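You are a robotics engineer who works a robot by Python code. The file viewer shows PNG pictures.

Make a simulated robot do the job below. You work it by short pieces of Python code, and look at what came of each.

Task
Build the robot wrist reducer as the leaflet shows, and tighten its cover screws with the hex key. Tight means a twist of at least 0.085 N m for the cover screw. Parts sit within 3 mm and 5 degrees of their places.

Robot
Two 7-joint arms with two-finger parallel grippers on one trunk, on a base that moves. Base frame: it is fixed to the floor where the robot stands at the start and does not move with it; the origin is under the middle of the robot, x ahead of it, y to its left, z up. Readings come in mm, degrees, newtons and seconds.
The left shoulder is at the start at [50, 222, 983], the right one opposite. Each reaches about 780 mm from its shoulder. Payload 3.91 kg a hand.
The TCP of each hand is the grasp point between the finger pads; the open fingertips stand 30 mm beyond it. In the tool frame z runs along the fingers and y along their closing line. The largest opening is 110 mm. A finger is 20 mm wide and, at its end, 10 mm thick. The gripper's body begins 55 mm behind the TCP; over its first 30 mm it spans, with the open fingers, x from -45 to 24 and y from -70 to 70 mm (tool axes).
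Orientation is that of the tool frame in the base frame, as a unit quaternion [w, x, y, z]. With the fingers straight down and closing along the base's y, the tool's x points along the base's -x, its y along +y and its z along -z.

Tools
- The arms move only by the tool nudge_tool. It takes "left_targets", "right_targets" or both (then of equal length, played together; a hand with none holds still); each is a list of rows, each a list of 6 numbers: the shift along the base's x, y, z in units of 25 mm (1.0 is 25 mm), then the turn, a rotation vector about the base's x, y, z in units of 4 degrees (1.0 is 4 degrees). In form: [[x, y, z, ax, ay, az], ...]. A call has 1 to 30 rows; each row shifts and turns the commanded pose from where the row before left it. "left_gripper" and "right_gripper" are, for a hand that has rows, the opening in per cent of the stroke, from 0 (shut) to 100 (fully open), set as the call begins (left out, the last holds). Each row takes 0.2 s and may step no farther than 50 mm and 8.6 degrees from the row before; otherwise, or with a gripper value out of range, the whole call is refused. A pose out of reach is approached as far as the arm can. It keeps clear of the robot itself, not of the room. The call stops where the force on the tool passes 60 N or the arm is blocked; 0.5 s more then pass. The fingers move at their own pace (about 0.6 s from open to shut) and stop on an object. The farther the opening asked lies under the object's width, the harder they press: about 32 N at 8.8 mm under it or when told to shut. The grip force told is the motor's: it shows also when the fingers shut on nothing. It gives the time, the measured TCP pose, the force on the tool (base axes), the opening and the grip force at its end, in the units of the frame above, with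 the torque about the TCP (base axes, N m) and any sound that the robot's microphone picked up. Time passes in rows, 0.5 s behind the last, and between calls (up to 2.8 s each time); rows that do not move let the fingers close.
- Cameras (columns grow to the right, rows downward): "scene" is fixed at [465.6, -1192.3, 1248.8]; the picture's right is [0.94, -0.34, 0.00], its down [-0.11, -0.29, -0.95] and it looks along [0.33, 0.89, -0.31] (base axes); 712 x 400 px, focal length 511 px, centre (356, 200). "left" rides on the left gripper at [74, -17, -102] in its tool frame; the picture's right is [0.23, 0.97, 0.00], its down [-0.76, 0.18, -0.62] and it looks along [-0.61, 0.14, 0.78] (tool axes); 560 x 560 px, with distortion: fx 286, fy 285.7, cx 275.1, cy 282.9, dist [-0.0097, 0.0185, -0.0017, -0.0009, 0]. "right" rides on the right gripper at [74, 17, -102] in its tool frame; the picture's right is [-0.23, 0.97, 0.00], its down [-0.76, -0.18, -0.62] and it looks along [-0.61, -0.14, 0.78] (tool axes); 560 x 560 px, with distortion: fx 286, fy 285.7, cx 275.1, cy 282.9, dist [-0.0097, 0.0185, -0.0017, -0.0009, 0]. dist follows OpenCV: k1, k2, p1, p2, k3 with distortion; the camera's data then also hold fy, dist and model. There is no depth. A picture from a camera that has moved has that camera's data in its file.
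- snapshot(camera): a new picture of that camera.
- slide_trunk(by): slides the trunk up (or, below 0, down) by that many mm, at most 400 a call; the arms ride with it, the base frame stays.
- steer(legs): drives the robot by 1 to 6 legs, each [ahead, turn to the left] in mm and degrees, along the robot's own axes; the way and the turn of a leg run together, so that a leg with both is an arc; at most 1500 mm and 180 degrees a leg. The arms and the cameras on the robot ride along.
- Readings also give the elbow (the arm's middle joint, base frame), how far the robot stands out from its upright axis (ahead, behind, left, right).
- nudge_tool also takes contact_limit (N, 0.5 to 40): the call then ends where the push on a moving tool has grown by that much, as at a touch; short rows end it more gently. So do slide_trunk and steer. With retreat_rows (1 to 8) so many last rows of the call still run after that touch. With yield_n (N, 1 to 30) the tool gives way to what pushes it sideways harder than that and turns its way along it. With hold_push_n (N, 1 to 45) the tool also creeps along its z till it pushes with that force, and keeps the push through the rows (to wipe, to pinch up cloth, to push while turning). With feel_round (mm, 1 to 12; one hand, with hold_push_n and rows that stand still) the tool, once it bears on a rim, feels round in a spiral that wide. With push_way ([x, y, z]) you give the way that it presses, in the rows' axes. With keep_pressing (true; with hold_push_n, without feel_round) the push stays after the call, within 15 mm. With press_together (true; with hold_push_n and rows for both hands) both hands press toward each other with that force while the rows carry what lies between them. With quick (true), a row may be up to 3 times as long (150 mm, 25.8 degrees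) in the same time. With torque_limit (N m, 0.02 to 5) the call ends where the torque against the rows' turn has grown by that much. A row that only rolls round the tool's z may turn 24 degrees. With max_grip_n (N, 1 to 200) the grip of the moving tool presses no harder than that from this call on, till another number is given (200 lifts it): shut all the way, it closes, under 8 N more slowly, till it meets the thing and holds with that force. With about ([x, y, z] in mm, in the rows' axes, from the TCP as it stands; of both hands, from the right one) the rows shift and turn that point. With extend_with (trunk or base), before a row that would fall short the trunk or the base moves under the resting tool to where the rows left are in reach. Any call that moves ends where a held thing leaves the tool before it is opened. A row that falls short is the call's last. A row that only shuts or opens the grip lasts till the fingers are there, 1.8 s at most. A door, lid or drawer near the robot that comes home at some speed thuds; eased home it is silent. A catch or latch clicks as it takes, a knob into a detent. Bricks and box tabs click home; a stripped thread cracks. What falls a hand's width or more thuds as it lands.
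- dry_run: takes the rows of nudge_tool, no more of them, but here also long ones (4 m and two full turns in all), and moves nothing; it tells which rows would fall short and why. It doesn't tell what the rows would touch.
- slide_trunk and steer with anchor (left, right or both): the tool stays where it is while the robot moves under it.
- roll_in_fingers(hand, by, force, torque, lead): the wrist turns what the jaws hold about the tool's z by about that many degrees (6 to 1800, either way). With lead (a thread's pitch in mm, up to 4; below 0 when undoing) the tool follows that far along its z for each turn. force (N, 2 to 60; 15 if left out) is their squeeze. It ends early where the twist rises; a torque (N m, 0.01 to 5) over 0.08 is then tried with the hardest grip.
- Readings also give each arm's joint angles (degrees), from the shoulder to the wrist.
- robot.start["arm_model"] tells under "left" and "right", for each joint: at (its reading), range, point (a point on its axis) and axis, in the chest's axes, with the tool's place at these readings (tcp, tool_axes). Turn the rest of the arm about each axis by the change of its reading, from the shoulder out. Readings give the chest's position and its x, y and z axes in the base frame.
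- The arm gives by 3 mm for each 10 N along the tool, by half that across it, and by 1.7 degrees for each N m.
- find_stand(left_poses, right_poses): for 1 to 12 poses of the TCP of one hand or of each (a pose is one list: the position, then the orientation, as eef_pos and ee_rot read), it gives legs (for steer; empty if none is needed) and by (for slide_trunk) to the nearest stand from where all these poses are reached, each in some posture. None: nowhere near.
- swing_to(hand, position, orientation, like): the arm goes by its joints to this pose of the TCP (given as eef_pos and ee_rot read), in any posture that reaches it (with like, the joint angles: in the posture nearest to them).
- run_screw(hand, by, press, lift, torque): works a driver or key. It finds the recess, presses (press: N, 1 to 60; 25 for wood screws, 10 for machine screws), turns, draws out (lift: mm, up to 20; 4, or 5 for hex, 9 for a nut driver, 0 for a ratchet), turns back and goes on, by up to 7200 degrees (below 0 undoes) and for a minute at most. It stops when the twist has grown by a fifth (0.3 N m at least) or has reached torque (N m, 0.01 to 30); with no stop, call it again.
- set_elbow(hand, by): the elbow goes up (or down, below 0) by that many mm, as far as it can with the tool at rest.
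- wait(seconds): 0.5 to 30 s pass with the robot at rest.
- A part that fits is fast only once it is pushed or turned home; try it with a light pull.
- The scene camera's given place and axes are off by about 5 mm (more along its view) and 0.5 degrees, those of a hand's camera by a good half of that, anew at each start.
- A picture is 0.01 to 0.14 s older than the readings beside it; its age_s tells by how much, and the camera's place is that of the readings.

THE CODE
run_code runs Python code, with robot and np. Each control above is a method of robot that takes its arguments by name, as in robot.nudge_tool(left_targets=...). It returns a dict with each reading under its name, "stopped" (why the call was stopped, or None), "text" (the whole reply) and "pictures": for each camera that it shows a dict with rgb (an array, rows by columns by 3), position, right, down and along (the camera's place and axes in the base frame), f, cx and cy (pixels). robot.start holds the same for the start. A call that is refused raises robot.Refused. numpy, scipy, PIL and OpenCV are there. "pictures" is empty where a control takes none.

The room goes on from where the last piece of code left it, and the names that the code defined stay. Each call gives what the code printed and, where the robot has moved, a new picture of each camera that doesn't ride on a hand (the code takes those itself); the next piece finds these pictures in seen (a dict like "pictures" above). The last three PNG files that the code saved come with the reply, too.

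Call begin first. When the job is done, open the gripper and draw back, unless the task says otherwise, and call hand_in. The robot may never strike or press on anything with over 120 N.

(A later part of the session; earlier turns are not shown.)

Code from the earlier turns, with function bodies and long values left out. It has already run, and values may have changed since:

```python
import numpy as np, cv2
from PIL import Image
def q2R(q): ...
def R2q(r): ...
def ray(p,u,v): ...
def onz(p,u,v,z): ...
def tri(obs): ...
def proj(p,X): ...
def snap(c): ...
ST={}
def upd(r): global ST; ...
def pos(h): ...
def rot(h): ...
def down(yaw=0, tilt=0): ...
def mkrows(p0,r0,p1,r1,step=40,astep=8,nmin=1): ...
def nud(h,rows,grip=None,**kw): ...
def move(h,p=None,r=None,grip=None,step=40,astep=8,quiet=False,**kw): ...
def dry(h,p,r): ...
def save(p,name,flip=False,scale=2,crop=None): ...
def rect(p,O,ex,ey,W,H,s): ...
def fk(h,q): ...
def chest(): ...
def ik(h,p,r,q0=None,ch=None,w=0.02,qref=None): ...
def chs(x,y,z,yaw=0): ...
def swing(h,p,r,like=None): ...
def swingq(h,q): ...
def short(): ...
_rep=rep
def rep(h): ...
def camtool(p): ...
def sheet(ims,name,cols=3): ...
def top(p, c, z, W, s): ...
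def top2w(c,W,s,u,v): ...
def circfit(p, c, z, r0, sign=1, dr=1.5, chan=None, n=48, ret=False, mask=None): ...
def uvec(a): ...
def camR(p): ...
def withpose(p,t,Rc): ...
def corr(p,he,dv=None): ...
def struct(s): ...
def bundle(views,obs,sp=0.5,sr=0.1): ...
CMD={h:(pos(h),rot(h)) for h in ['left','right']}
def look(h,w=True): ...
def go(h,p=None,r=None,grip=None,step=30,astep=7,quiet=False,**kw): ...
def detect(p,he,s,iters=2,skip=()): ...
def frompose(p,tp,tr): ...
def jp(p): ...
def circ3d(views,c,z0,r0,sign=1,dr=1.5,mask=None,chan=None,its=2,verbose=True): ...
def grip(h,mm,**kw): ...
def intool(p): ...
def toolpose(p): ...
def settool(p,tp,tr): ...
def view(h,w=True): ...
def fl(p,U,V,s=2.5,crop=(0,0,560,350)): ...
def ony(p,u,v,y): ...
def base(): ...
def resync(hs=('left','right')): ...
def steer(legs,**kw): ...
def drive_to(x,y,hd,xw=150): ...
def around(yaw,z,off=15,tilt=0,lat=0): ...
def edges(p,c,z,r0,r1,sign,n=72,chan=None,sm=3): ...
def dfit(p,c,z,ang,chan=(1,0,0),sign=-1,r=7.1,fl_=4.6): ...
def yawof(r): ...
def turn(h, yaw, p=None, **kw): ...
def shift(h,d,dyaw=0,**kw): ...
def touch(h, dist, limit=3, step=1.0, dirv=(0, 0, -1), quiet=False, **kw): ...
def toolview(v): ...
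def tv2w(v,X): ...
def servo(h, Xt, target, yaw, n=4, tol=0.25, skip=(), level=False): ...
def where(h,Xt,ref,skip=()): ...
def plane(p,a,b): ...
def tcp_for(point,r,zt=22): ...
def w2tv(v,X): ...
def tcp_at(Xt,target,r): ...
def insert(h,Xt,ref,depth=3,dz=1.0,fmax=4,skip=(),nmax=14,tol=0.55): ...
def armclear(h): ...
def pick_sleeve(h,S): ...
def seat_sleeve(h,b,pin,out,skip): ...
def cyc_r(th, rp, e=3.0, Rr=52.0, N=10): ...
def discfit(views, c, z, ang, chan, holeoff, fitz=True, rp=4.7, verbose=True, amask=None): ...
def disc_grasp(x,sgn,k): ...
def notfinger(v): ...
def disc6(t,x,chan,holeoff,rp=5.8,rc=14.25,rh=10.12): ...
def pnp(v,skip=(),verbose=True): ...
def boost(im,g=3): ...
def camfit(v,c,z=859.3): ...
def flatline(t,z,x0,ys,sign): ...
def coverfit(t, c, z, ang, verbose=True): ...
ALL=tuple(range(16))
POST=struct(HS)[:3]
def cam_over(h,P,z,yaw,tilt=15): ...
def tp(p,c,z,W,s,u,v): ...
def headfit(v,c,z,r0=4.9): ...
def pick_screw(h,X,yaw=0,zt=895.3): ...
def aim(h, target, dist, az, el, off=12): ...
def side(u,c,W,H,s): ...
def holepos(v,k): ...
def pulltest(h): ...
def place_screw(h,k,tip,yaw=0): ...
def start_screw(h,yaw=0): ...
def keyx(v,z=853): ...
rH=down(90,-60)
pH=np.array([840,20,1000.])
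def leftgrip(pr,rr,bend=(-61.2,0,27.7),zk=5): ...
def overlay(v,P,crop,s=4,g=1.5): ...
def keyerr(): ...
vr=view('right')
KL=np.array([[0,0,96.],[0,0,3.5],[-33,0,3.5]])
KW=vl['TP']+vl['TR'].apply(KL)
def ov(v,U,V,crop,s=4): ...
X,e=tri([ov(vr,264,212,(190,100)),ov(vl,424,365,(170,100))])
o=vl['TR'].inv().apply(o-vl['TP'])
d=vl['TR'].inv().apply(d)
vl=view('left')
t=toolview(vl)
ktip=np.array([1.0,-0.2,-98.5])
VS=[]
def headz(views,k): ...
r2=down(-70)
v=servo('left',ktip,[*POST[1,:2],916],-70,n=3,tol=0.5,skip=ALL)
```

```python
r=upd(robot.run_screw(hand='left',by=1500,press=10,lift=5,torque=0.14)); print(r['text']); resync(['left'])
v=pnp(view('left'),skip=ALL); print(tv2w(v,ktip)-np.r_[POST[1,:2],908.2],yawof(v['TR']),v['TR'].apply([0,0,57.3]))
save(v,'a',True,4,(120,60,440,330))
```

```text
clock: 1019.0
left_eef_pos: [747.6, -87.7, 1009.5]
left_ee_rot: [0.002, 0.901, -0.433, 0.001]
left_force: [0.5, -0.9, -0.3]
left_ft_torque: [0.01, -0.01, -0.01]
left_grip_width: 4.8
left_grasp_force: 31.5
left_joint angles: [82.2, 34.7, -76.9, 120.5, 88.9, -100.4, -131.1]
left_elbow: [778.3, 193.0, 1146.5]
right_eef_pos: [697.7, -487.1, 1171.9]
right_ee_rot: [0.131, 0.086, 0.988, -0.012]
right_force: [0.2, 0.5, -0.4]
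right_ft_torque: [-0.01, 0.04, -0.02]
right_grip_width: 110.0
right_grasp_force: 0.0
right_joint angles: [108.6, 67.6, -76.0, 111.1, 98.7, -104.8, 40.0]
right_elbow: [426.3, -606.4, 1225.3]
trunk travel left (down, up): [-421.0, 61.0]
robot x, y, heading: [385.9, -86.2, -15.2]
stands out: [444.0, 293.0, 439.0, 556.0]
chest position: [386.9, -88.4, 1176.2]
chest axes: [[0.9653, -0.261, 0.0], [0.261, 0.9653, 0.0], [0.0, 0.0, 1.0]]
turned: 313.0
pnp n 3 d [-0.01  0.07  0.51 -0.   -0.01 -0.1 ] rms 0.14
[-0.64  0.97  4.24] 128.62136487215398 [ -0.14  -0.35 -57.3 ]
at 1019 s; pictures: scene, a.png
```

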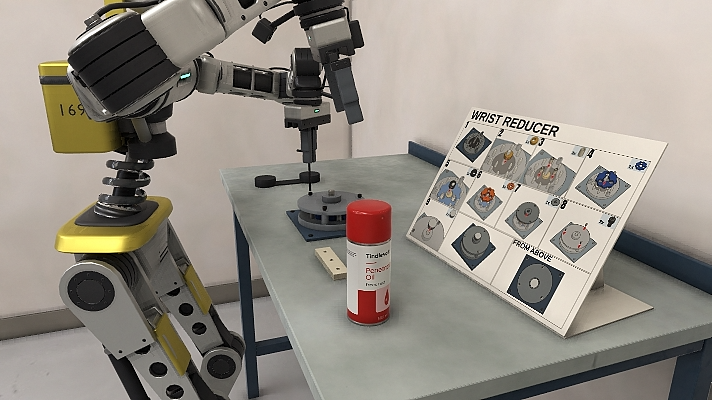

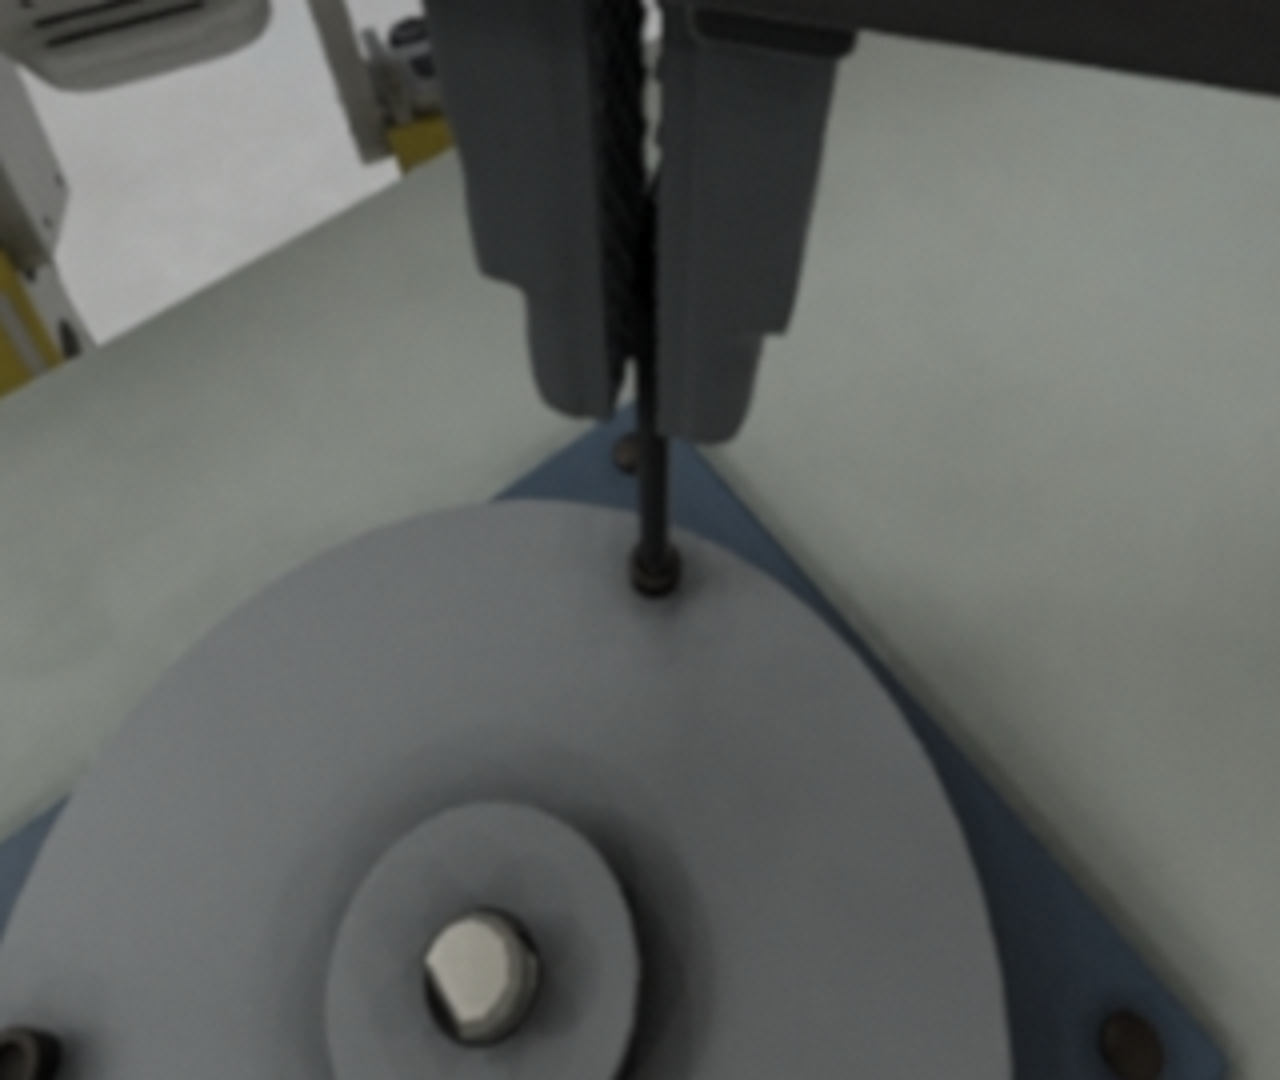

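```python
def key_over(k,yaw,z=914.5):
    p0,r0=CMD['left']
    if p0[2]<1016: go('left',[p0[0],p0[1],1018],quiet=True,step=4)
    y0=yawof(CMD['left'][1]); q7=ST['left_joint angles'][6]
    d=(yaw-y0+180)%360-180
    if abs(q7+d)>165: d-=360*np.sign(d)
    r2=down(yaw); p1=tcp_at(ktip,[*POST[k,:2],z+6],r2); p0=CMD['left'][0]
    if np.linalg.norm(p1[:2]-p0[:2])>10:
        go('left',[p0[0],p0[1],1045],quiet=True); p0=CMD['left'][0]; pm=np.array([p1[0],p1[1],1045])
    else: pm=p1
    for s in (1/3,2/3,1): go('left',p0+(pm-p0)*s,down(y0+d*s),quiet=True)
    go('left',p1,r2,quiet=True,step=8)
    return servo('left',ktip,[*POST[k,:2],z],yaw,n=3,tol=0.6,skip=ALL)
def screw(k,by=1500,tq=0.14):
    t0=ST['clock']
    r=upd(robot.run_screw(hand='left',by=by,press=10,lift=5,torque=tq)); resync(['left'])
    print('dt',round(r['clock']-t0),r['stopped'],'|',r['text'].split('chest axes')[1].split('\n',1)[1],'| F',r['left_force'],'T',r['left_ft_torque'],'w',r['left_grip_width'],'q',r['left_joint angles'],r['left_elbow'])
    v=pnp(view('left'),skip=ALL,verbose=False); print(tv2w(v,ktip)-np.r_[POST[k,:2],908.2],round(yawof(v['TR']),1),v['TR'].apply([0,0,57.3])[:2])
    return v
v=key_over(1,20); print(ST['left_joint angles'])
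v=screw(1); save(v,'a',True,4,(120,60,440,330))
```

```text
pnp: too few 1
  err [-1.05 -0.9  -5.25] -0.11 tilt [-0.1   0.23]
pnp: too few 1
  err [ 0.59 -2.22 -1.42] -0.07 tilt [-0.07  0.14]
pnp: too few 1
  err [ 0.32  1.84 -1.37] -0.07 tilt [-0.11  0.2 ]
pnp: too few 1
  err [0.01 0.69 1.02] -0.08 tilt [-0.12  0.23]
[83.6, 34.1, -78.2, 120.1, 89.6, -99.9, 120.6]
dt 46 the twist has grown | turned: 358.0
stopped: the twist has grown | F [-0.2, -0.1, 0.1] T [0.0, -0.01, -0.01] w 4.8 q [82.6, 34.6, -79.1, 120.6, 87.7, -99.0, 30.2] [778.1, 194.0, 1149.7]
[ 0.83 -1.7  -3.67] -70.3 [0.42 0.01]
at 1080 s; pictures: scene, a.png
```

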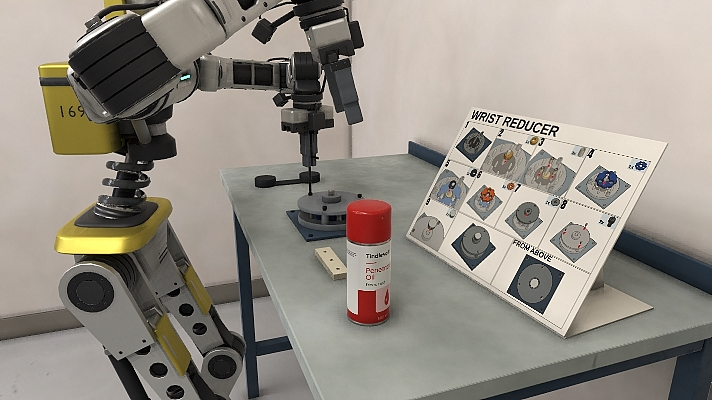

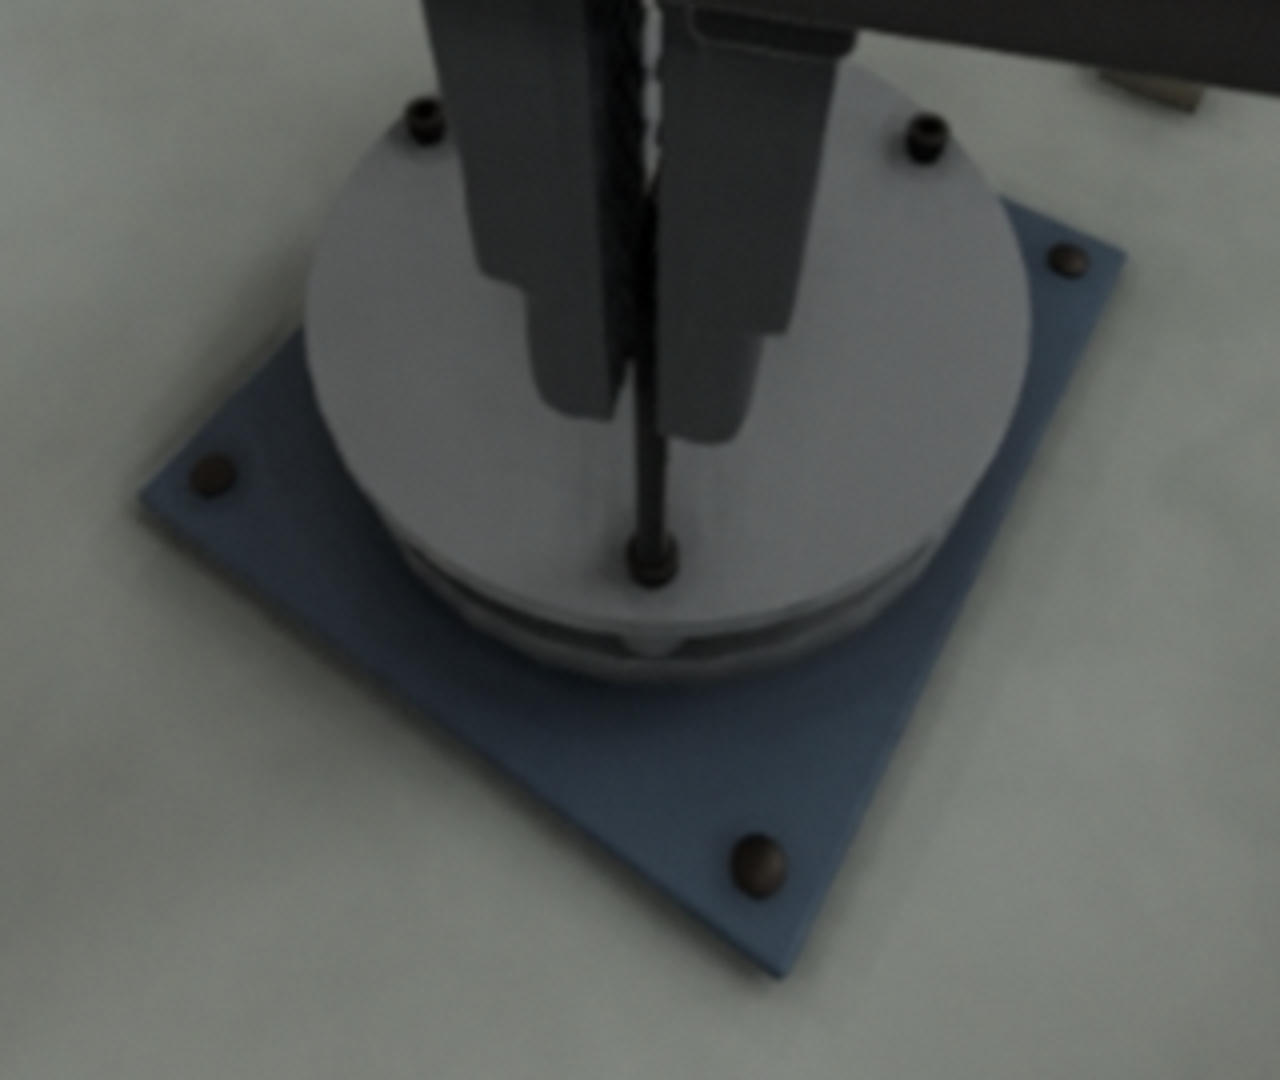

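```python
def tz(n=5):
    T=[];F=[]
    for i in range(n): upd(robot.wait(seconds=0.5)); T.append(ST['left_ft_torque']); F.append(ST['left_force'])
    return np.mean(T,0),np.mean(F,0)
def prove(goal=0.125,step=1.5,nmax=30):
    T0,F=tz(); print('start',np.round(T0,3).tolist(),F); a=0
    for i in range(nmax):
        shift('left',[0,0,0],-step,quiet=True); a+=step; T,F=tz(3)
        print(a,round(T[2],3),F, round(yawof(rot('left')),1), ST['left_grip_width'])
        if T[2]>goal:
            T,F=tz(8); print('held',round(T[2],3))
            if T[2]>goal-0.015: break
    return a,T[2]
a,T=prove()
```

```text
start [0.002, 0.024, -0.002] [-0.48 -0.24 -0.48]
1.5 0.03 [-1.5   0.7  -0.43] -71.9 4.8
3.0 0.083 [-1.13  0.87  0.1 ] -73.1 4.8
4.5 0.12 [-1.73  2.    0.4 ] -74.5 4.8
6.0 0.05 [0.3  1.8  0.33] -76.1 4.9
7.5 0.08 [-0.93  0.53  0.1 ] -77.7 4.9
9.0 0.073 [-2.43  1.27 -0.03] -79.2 4.9
10.5 0.083 [-2.23  0.97  0.1 ] -80.4 4.9
12.0 0.053 [-1.77  0.5  -0.3 ] -82.0 4.9
13.5 0.097 [-1.13 -0.03  0.03] -83.8 4.9
15.0 0.12 [-0.47  0.    0.  ] -85.2 4.9
16.5 0.107 [-2.67  0.53  0.03] -86.7 4.9
18.0 0.123 [-1.67  1.43  1.37] -88.2 4.9
19.5 0.107 [-1.87  1.47  0.  ] -89.7 4.9
21.0 0.117 [-2.1   1.07  2.57] -91.3 4.9
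22.5 0.11 [-2.57  1.7   2.63] -92.8 4.9
24.0 0.133 [-2.67  0.77 -0.27] -94.1 4.9
held 0.086
25.5 0.107 [-1.67  1.13  0.  ] -95.9 4.9
27.0 0.113 [-1.5   1.1   0.33] -97.2 4.9
28.5 0.123 [-1.93  0.57 -0.33] -98.6 4.9
30.0 0.13 [-2.03  1.13  0.37] -100.2 4.9
held 0.099
31.5 0.107 [-0.7   1.63 -0.57] -101.8 4.9
33.0 0.09 [-1.8   0.6  -0.07] -102.9 4.9
34.5 0.117 [-0.3   1.87  0.33] -104.8 4.9
36.0 0.14 [-2.13  1.4   0.33] -106.1 4.9
held 0.1
37.5 0.173 [-1.93  1.63  0.27] -108.0 4.9
held 0.139
at 1149 s; pictures: scene
```

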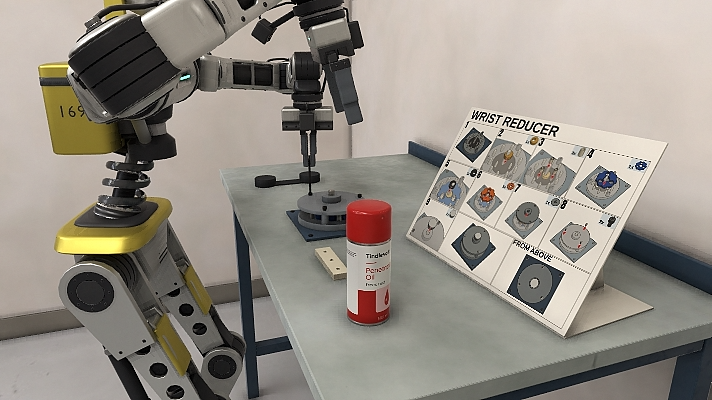

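```python
import inspect
print(ST.keys())
rep('left')
```

```text
dict_keys(['stopped', 'text', 'clock', 'left_eef_pos', 'left_ee_rot', 'left_force', 'left_mean force', 'left_ft_torque', 'left_grip_width', 'left_grasp_force', 'left_joint angles', 'left_elbow', 'right_eef_pos', 'right_ee_rot', 'right_force', 'right_mean force', 'right_ft_torque', 'right_grip_width', 'right_grasp_force', 'right_joint angles', 'right_elbow', 'trunk travel left (down, up)', 'robot x, y, heading', 'stands out', 'chest position', 'chest axes', 'pictures'])
left t=1148.5 pos=[ 746.6  -89.1 1002.1] ypr=[-107.82   -0.46    0.24] F=[-2.0, 0.9, -0.6] T=[0.02, 0.12, 0.15] w=4.9 g=31.3 stop=None
at 1149 s; pictures: none, as the robot has not moved
```

```python
for i in range(4):
    shift('left',[0,0,0],1.5,quiet=True); T,F=tz(3); print(np.round(T,3).tolist(),F,round(yawof(rot('left')),1))
    if T[2]<0.03: break
v=pnp(view('left'),skip=ALL); print(tv2w(v,ktip)-np.r_[POST[1,:2],908.2]); save(v,'a')
```

```text
[0.03, 0.073, 0.023] [-0.53  0.73 -0.17] -106.4
pnp n 2 d [ 0.26 -1.13  0.34 -0.04 -0.05 -0.06] rms 0.12
[-0.41 -2.49 -3.41]
at 1151 s; pictures: scene, a.png
```

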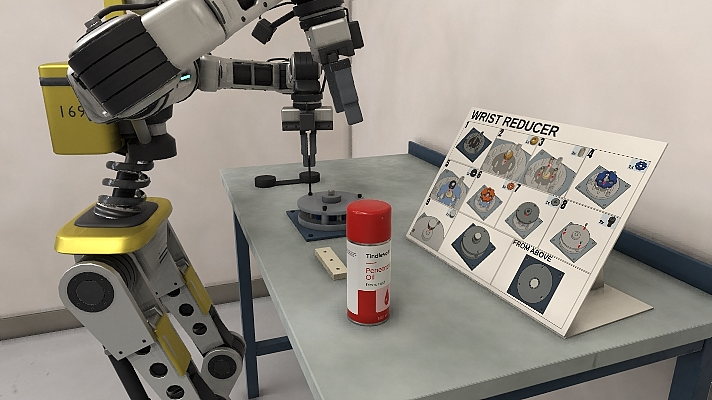

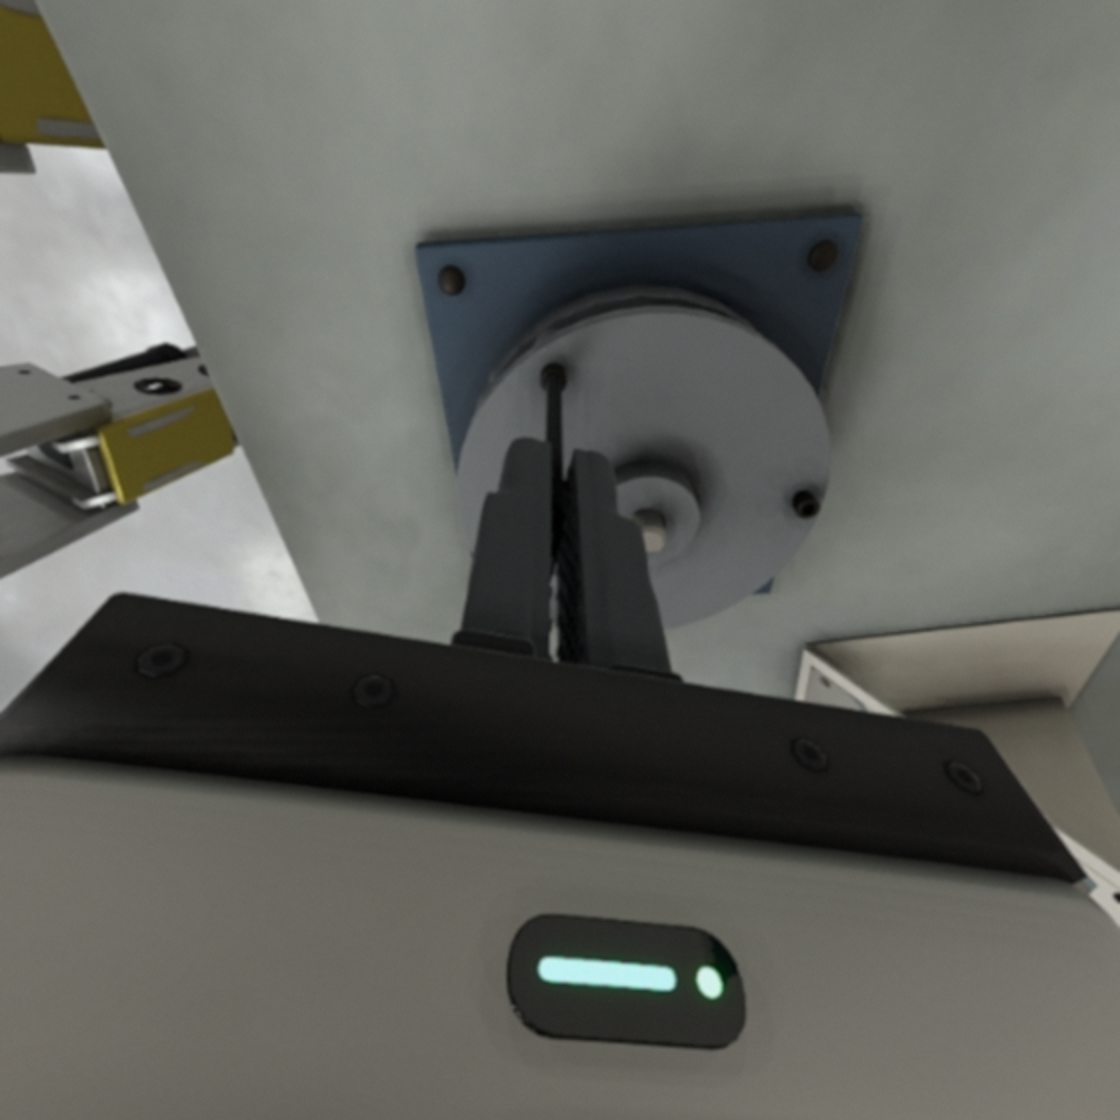

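```python
print(touch('left',16,limit=6,step=1.0,dirv=(0,0,1)))
print(touch('left',20,limit=6,step=2.0,dirv=(0,0,1)))
v=view('left'); tv=toolview(v)
uv=proj(tv,ktip)[0]; print(uv)
im=Image.fromarray(v['rgb']).crop((int(uv[0])-40,int(uv[1])-30,int(uv[0])+40,int(uv[1])+70)).resize((800,1000),Image.BICUBIC)
from PIL import ImageDraw
d=ImageDraw.Draw(im)
for dx in (-2,0,2):
    u=proj(tv,np.array(ktip)+[dx,0,0])[0]; x=(u[0]+0.5-(int(uv[0])-40))*10; y=(u[1]+0.5-(int(uv[1])-30))*10; d.ellipse([x-3,y-3,x+3,y+3],outline='red' if dx else 'lime')
im.save('a.png')
```

```text
left t=1152.4 pos=[ 746.7  -88.8 1002.2] ypr=[-106.26   -0.44    0.39] F=[-0.4, 0.7, -0.9] T=[0.01, 0.11, 0.01] w=4.8 g=32.0 stop=stopped in row 4 (left hand): the force on the tool changed by as much as was asked; the commanded pose now lies on the row's line, as far along as the tool got
True
left t=1153.7 pos=[ 748.6  -87.8 1003. ] ypr=[-106.42   -0.43    0.39] F=[-1.0, -0.4, 2.6] T=[0.01, 0.08, 0.0] w=4.8 g=31.7 stop=stopped in row 4 (left hand): the force on the tool changed by as much as was asked; the commanded pose now lies on the row's line, as far along as the tool got
True
[275.6  192.18]
at 1154 s; pictures: scene, a.png
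```

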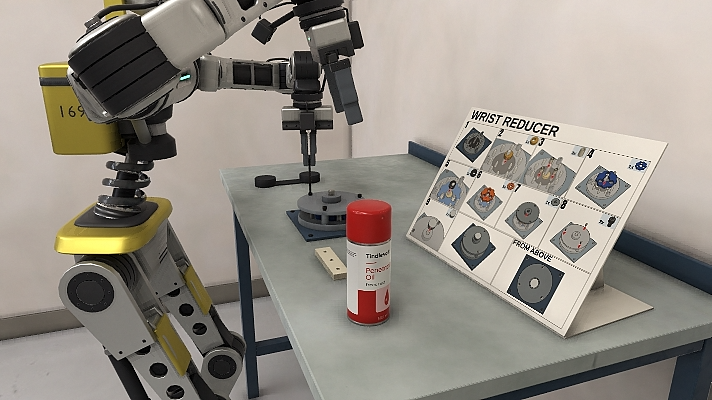

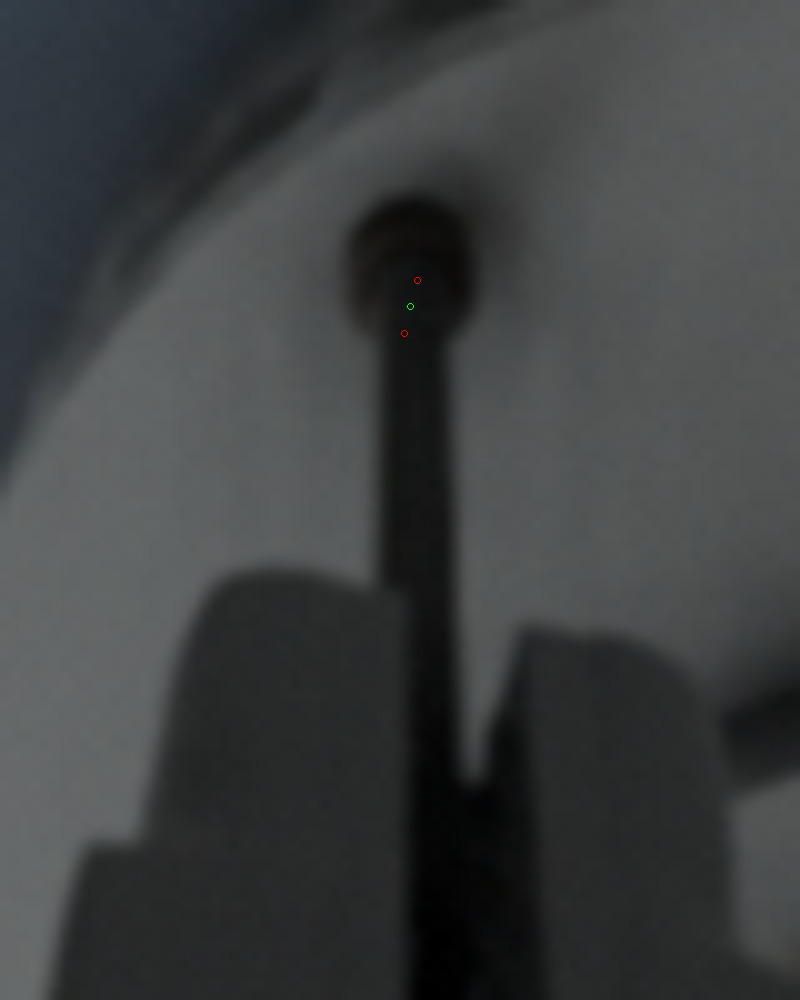

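```python
T,F=tz(6); print(np.round(T,3).tolist(),F, CMD['left'][0], pos('left'), yawof(CMD['left'][1]))
v=pnp(view('left'),skip=ALL); print('tip in tool',w2tv(v,np.r_[POST[1,:2],904.8]), 'TP',v['TP'],'tilt',v['TR'].apply([0,0,57.3])[:2])
print(ST['text'])
s=look('scene') if False else robot.snapshot(camera='scene')['pictures']['scene']
Image.fromarray(s['rgb']).crop((280,120,360,230)).resize((800,1100),Image.BICUBIC).save('a.png')
```

```text
[-0.017, 0.082, 0.017] [-0.78 -0.28  2.12] [ 747.9  -89.  1003. ] [ 748.4  -87.7 1002.7] -106.20952900783529
pnp n 2 d [-0.26 -0.86  0.32 -0.04  0.01 -0.06] rms 0.14
tip in tool [ -0.92  -0.87 -99.33] TP [ 747.62  -88.75 1004.14] tilt [ 0.32 -0.55]
clock: 1157.8
left_eef_pos: [748.4, -87.7, 1002.6]
left_ee_rot: [0.005, 0.801, 0.599, -0.001]
left_force: [-1.4, -0.4, 1.5]
left_mean force: [-0.56, -0.01, 2.0]
left_ft_torque: [-0.01, 0.11, 0.0]
left_grip_width: 4.8
left_grasp_force: 32.2
left_joint angles: [82.3, 35.0, -78.6, 120.8, 87.7, -98.8, -6.3]
left_elbow: [776.4, 198.2, 1146.8]
right_eef_pos: [697.5, -487.2, 1171.7]
right_ee_rot: [0.131, 0.086, 0.988, -0.012]
right_force: [-0.5, 0.4, -1.0]
right_mean force: [-0.16, 0.23, 0.32]
right_ft_torque: [0.0, 0.03, -0.01]
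right_grip_width: 110.0
right_grasp_force: 0.0
right_joint angles: [108.5, 67.8, -76.1, 111.3, 98.6, -104.6, 40.0]
right_elbow: [424.9, -607.7, 1223.5]
trunk travel left (down, up): [-419.0, 63.0]
robot x, y, heading: [385.9, -86.2, -15.2]
stands out: [434.0, 293.0, 439.0, 556.0]
chest position: [385.0, -87.4, 1178.8]
chest axes: [[0.9653, -0.261, 0.0002], [0.261, 0.9653, 0.0001], [-0.0002, 0.0, 1.0]]
at 1158 s; pictures: scene, a.png
```

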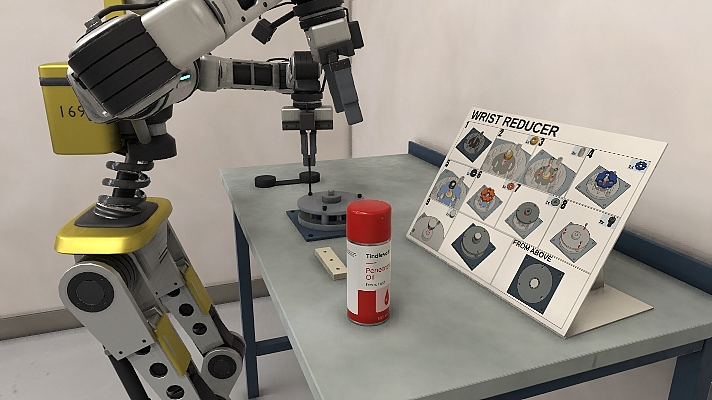

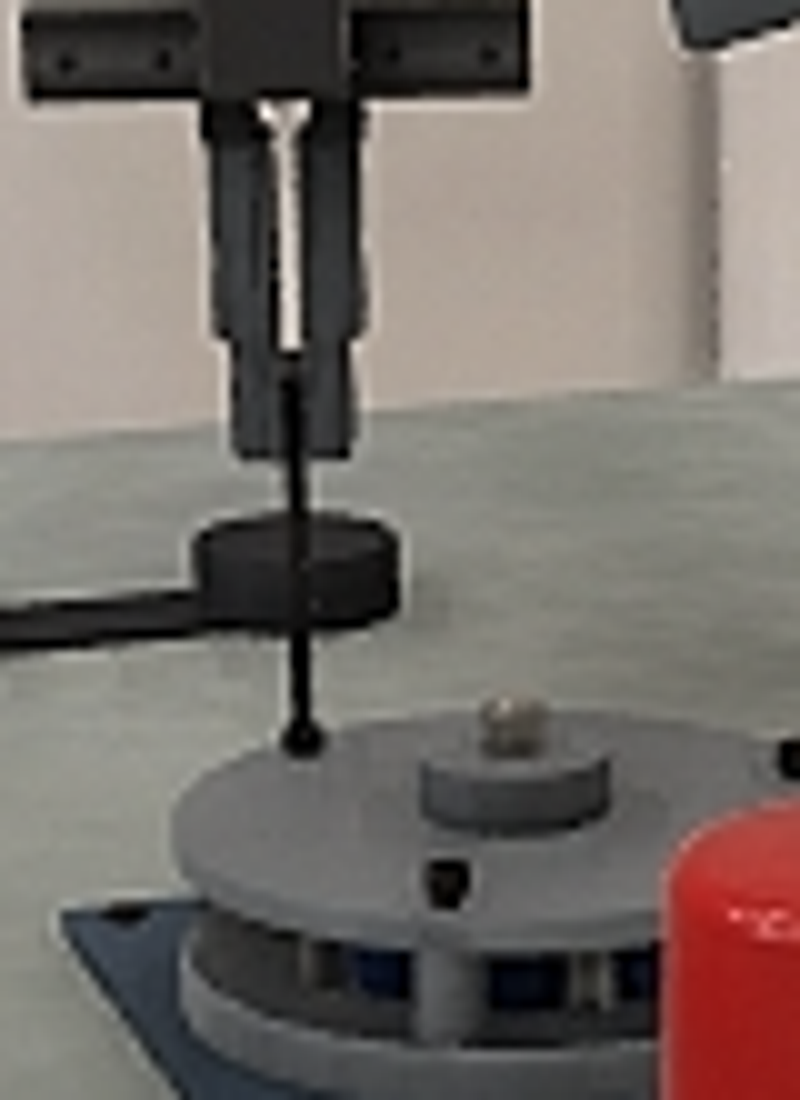

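```python
for i in range(4):
    shift('left',[0,0,0],0.75,quiet=True); T,F=tz(4); print(np.round(T,3).tolist(),F,round(yawof(rot('left')),1),pos('left'))
    if T[2]<-0.03: break
```

```text
[0.022, 0.053, 0.02] [-0.62 -0.28  0.47] -105.9 [ 748.2  -87.5 1002.7]
[0.15, 0.12, 0.01] [-1.2   1.15 -0.02] -104.8 [ 748.5  -89.8 1003.3]
[0.028, 0.09, 0.01] [-0.75  0.65 -0.23] -104.4 [ 748.   -89.  1002.4]
[0.06, 0.165, -0.002] [-1.45  0.4  -0.1 ] -103.3 [ 747.6  -89.2 1003.6]
at 1168 s; pictures: scene
```

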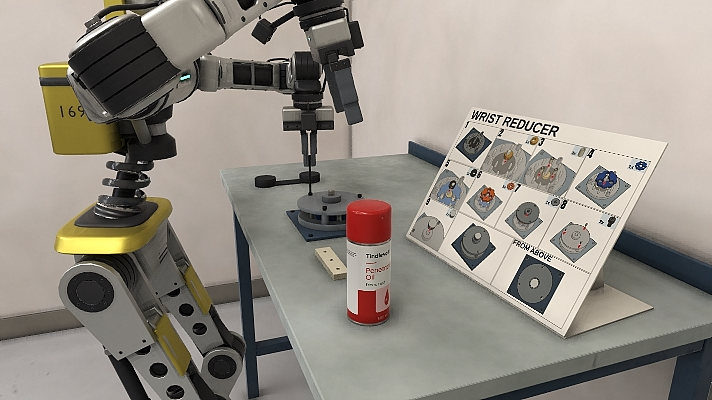

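```python
shift('left',[-0.8,0.3,0],0,quiet=True); T,F=tz(3); print(np.round(T,3).tolist(),F,pos('left'))
print(touch('left',8,limit=5,step=0.5,dirv=(0,0,1)))
T,F=tz(3); print(np.round(T,3).tolist(),F,pos('left'))
```

```text
[0.007, 0.043, -0.01] [-0.8   0.27  0.23] [ 747.7  -88.9 1002.6]
left t=1173.1 pos=[ 747.6  -88.5 1011.4] ypr=[-103.24   -0.1     0.5 ] F=[0.3, -0.4, 0.7] T=[0.0, 0.0, 0.02] w=4.8 g=32.1 stop=None
False
[0.007, 0.003, -0.02] [ 0.4  -0.53 -0.33] [ 747.5  -88.5 1011.2]
at 1175 s; pictures: scene
```

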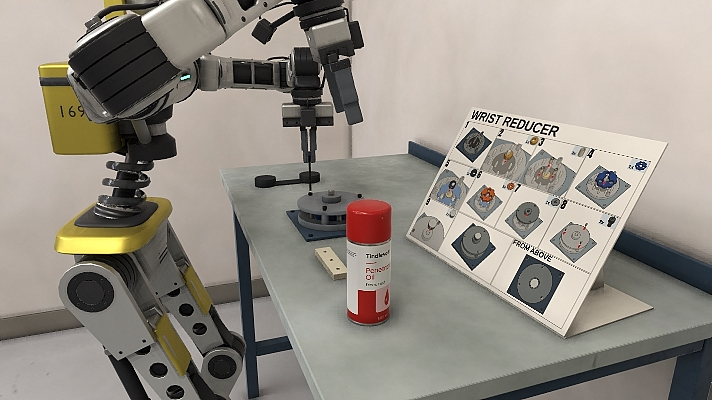

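```python
go('left',[747.5,-88.5,1045],down(-100))
v=view('left'); tv=toolview(v)
uv=proj(tv,ktip)[0]; print(uv)
def tipimg(v,cands,name='a'):
    tv=toolview(v); uv=proj(tv,cands[0])[0]; x0,y0=int(uv[0])-30,int(uv[1])-25
    a=v['rgb'][y0:y0+70,x0:x0+60].astype(float); a=np.clip(a/np.percentile(a,95)*230,0,255).astype(np.uint8)
    im=Image.fromarray(a).resize((840,980),Image.BICUBIC); d=ImageDraw.Draw(im)
    for c,col in zip(cands,['lime','red','cyan']):
        ring=np.array([np.array(c)+[2.75*np.cos(t),2.75*np.sin(t),0] for t in np.linspace(0,2*np.pi,25)])
        u=proj(tv,ring); d.line([((p[0]+0.5-x0)*14,(p[1]+0.5-y0)*14) for p in u],fill=col)
    im.save(name+'.png')
tipimg(v,[ktip,[-0.9,-0.6,-99]])
```

```text
left t=1175.9 pos=[ 747.   -90.7 1045.1] ypr=[-100.14   -0.09   -0.07] F=[0.5, -0.1, -0.5] T=[0.02, 0.05, 0.03] w=4.8 g=32.8 stop=None
[275.6  192.18]
at 1176 s; pictures: scene, a.png
```

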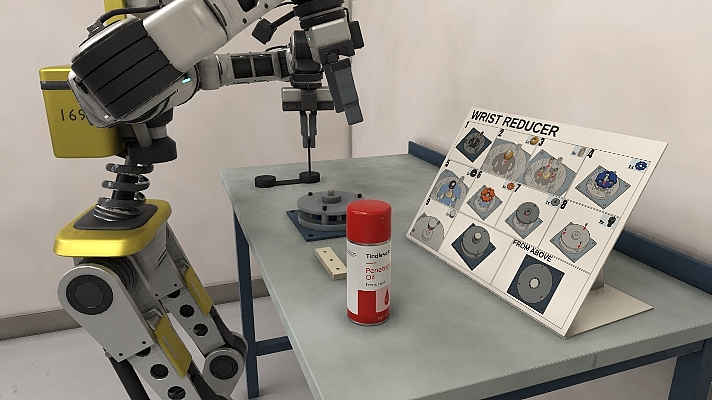

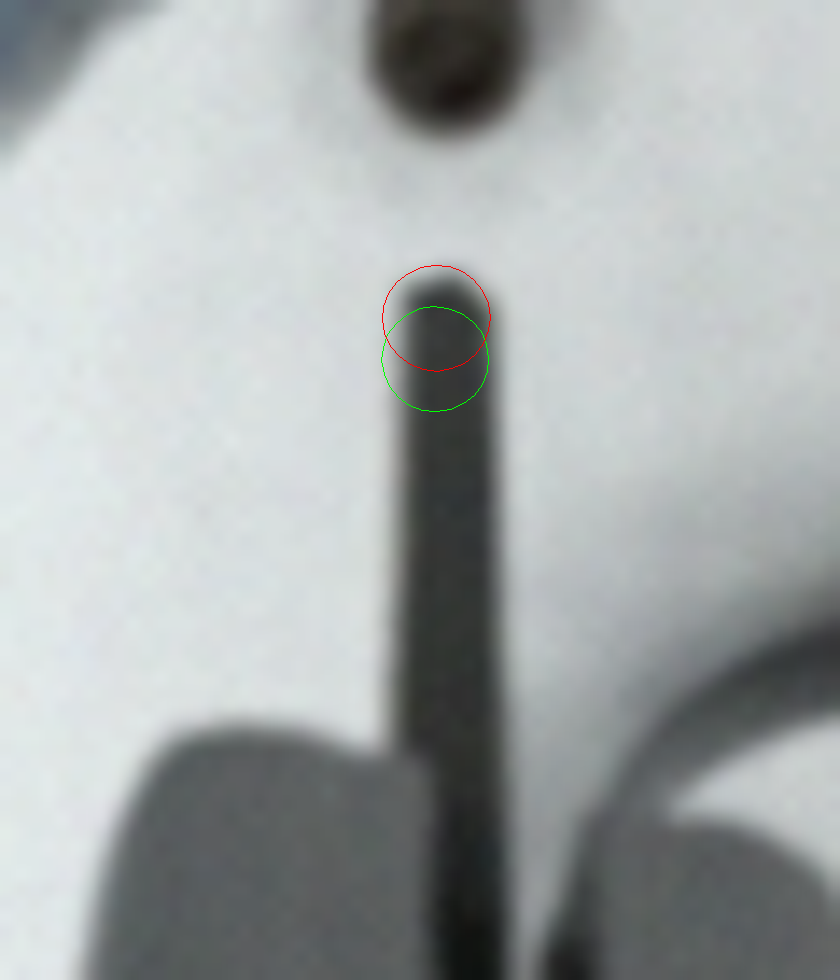

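```python
ktip=np.array([-0.4,0.05,-98.8])
print(ST['left_elbow'])
v=key_over(2,-70,z=915.5); rep('left'); print(ST['left_joint angles'],ST['left_elbow'],armclear('left')); save(v,'a')
```

```text
[777.4, 191.9, 1182.7]
  err [-0.12  0.91 -8.92] 0.26 tilt [ 0.27 -0.22]
  err [-0.4  -0.66  0.94] -0.19 tilt [ 0.3  -0.25]
  err [ 0.95  0.15 -0.39] -0.21 tilt [ 0.3  -0.25]
pnp: too few 1
  err [0.45 0.53 0.65] -0.29 tilt [ 0.24 -0.23]
left t=1184.2 pos=[ 747.6 -205.1 1012.3] ypr=[-69.73  -0.35   0.1 ] F=[-0.1, 0.1, 0.1] T=[0.0, 0.01, -0.02] w=4.8 g=32.2 stop=None
[90.2, 12.5, -84.8, 99.6, 90.8, -95.0, 32.6] [790.4, 80.1, 1176.4] 367
at 1184 s; pictures: scene, a.png
```

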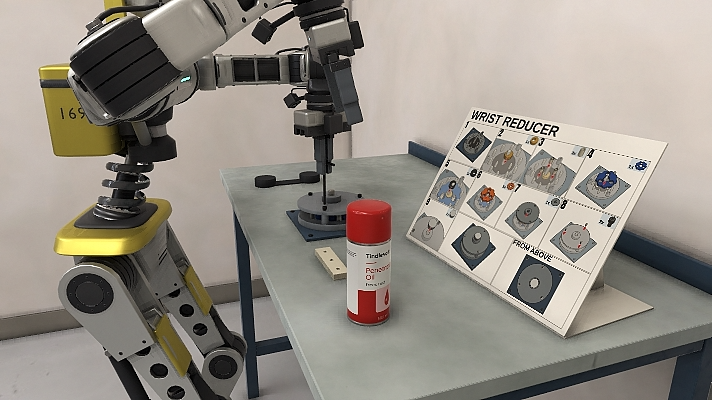

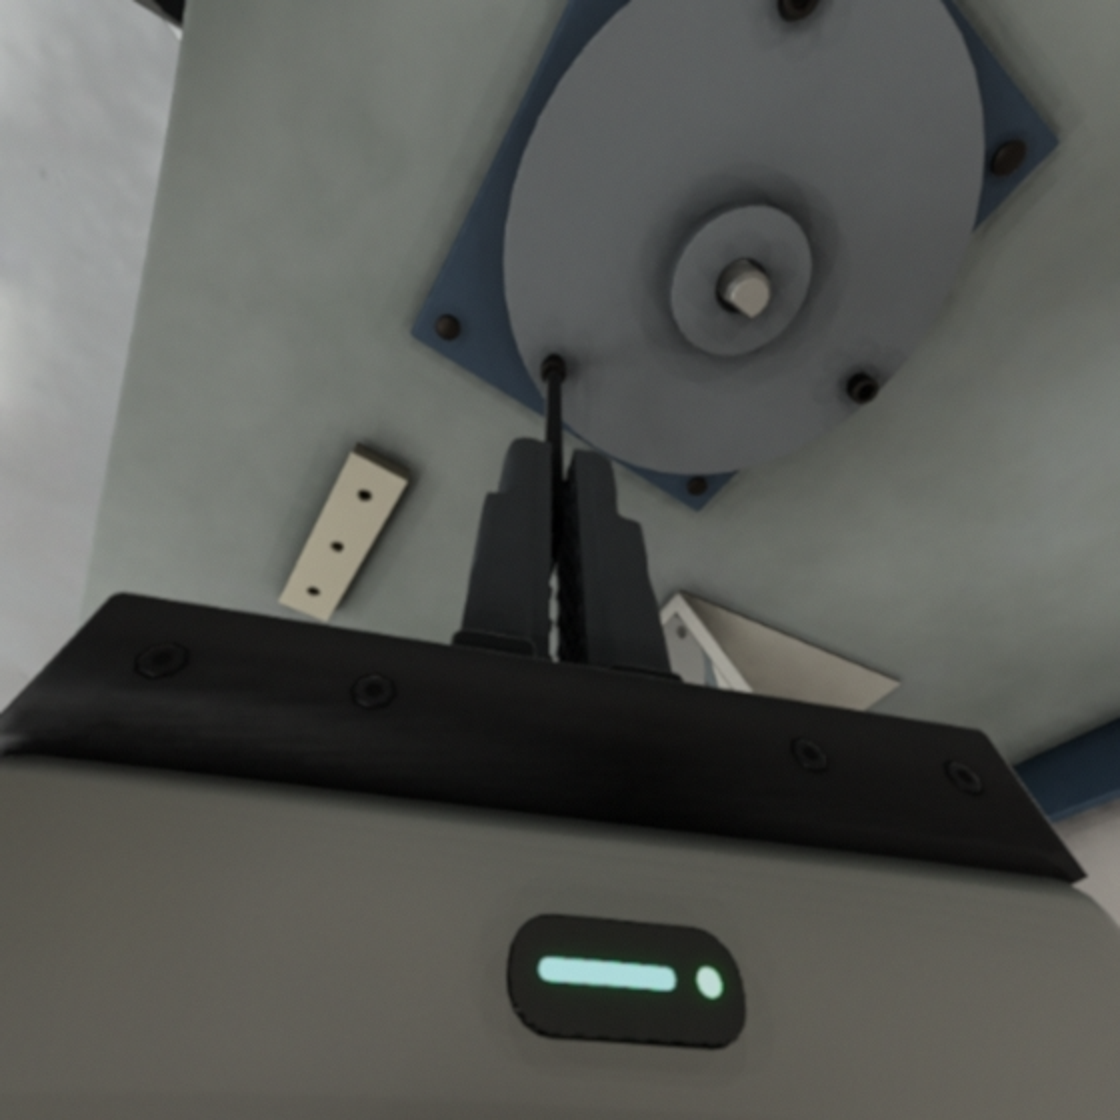

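```python
v=screw(2); save(v,'a')
```

```text
dt 42 the bit has found no recess | turned: 0.0
stopped: the bit has found no recess | F [-0.2, 0.3, 3.7] T [0.03, -0.03, -0.01] w 4.8 q [84.1, 13.0, -80.1, 100.8, 85.6, -97.9, 39.0] [789.7, 84.6, 1150.2]
[ 0.29 -2.19  1.31] -63.0 [ 0.09 -1.62]
at 1227 s; pictures: scene, a.png
```

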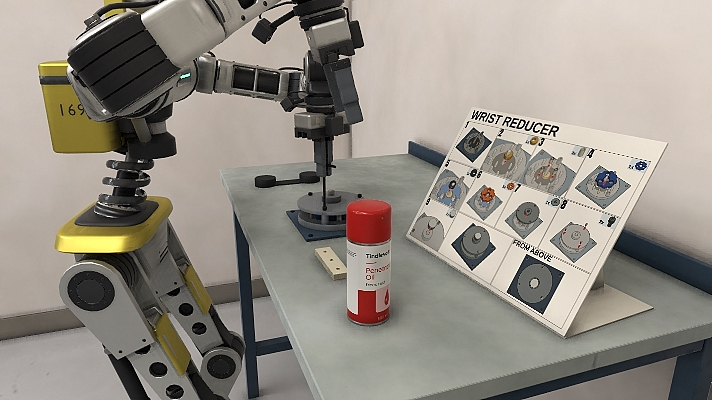

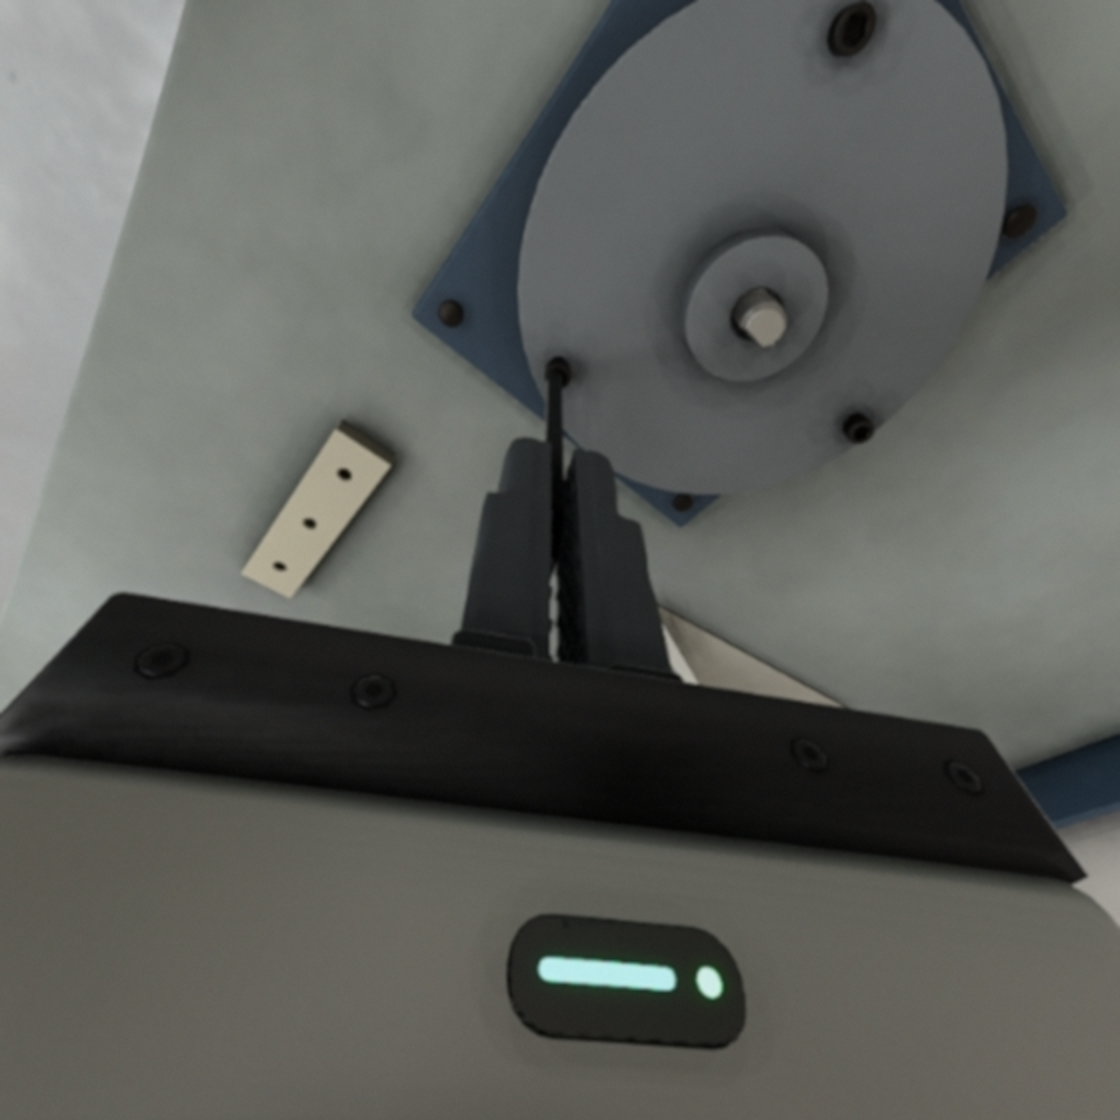

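```python
touch('left',6,limit=6,step=1,dirv=(0,0,1))
go('left',tcp_at(ktip,[*POST[2,:2],945],down(-90))-[0,0,1.5],down(-90))
v=view('left'); tipimg(v,[ktip],'b')
v=pnp(v,skip=ALL); print(tv2w(v,ktip)); 
for k in range(3):
    for z in (908.2,909.5):
        print(k,z,headfit(v,POST[k],z,4.75))
save(v,'a')
```

```text
left t=1228.7 pos=[ 748.9 -204.2 1012.9] ypr=[-62.82  -1.3   -0.82] F=[0.1, -0.2, 0.5] T=[0.0, 0.03, 0.0] w=4.8 g=31.8 stop=None
left t=1229.9 pos=[ 747.7 -205.  1040.7] ypr=[-90.     0.    -0.16] F=[-0.5, 0.2, -0.3] T=[-0.01, 0.03, -0.02] w=4.8 g=32.3 stop=None
pnp n 2 d [ 1.28 -0.18 -0.03 -0.02 -0.08 -0.01] rms 0.14
[ 748.41 -204.46  943.33]
0 908.2 (array([ 849.8 , -145.75]), np.float64(4.771955052190928), 0.08451038898224184)
0 909.5 (array([ 849.13, -145.65]), np.float64(4.755647202037199), 0.05969535307836615)
1 908.2 (array([747.38, -87.77]), np.float64(4.822501685642086), 0.5574541524506587)
1 909.5 (array([747.51, -87.94]), np.float64(4.5672034603982095), 0.4347619490414698)
2 908.2 (array([ 748.21, -204.9 ]), np.float64(4.694634971590995), 0.049782965137972646)
2 909.5 (array([ 748.1 , -204.49]), np.float64(4.669158590609583), 0.05110142602757417)
at 1230 s; pictures: scene, b.png, a.png
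```

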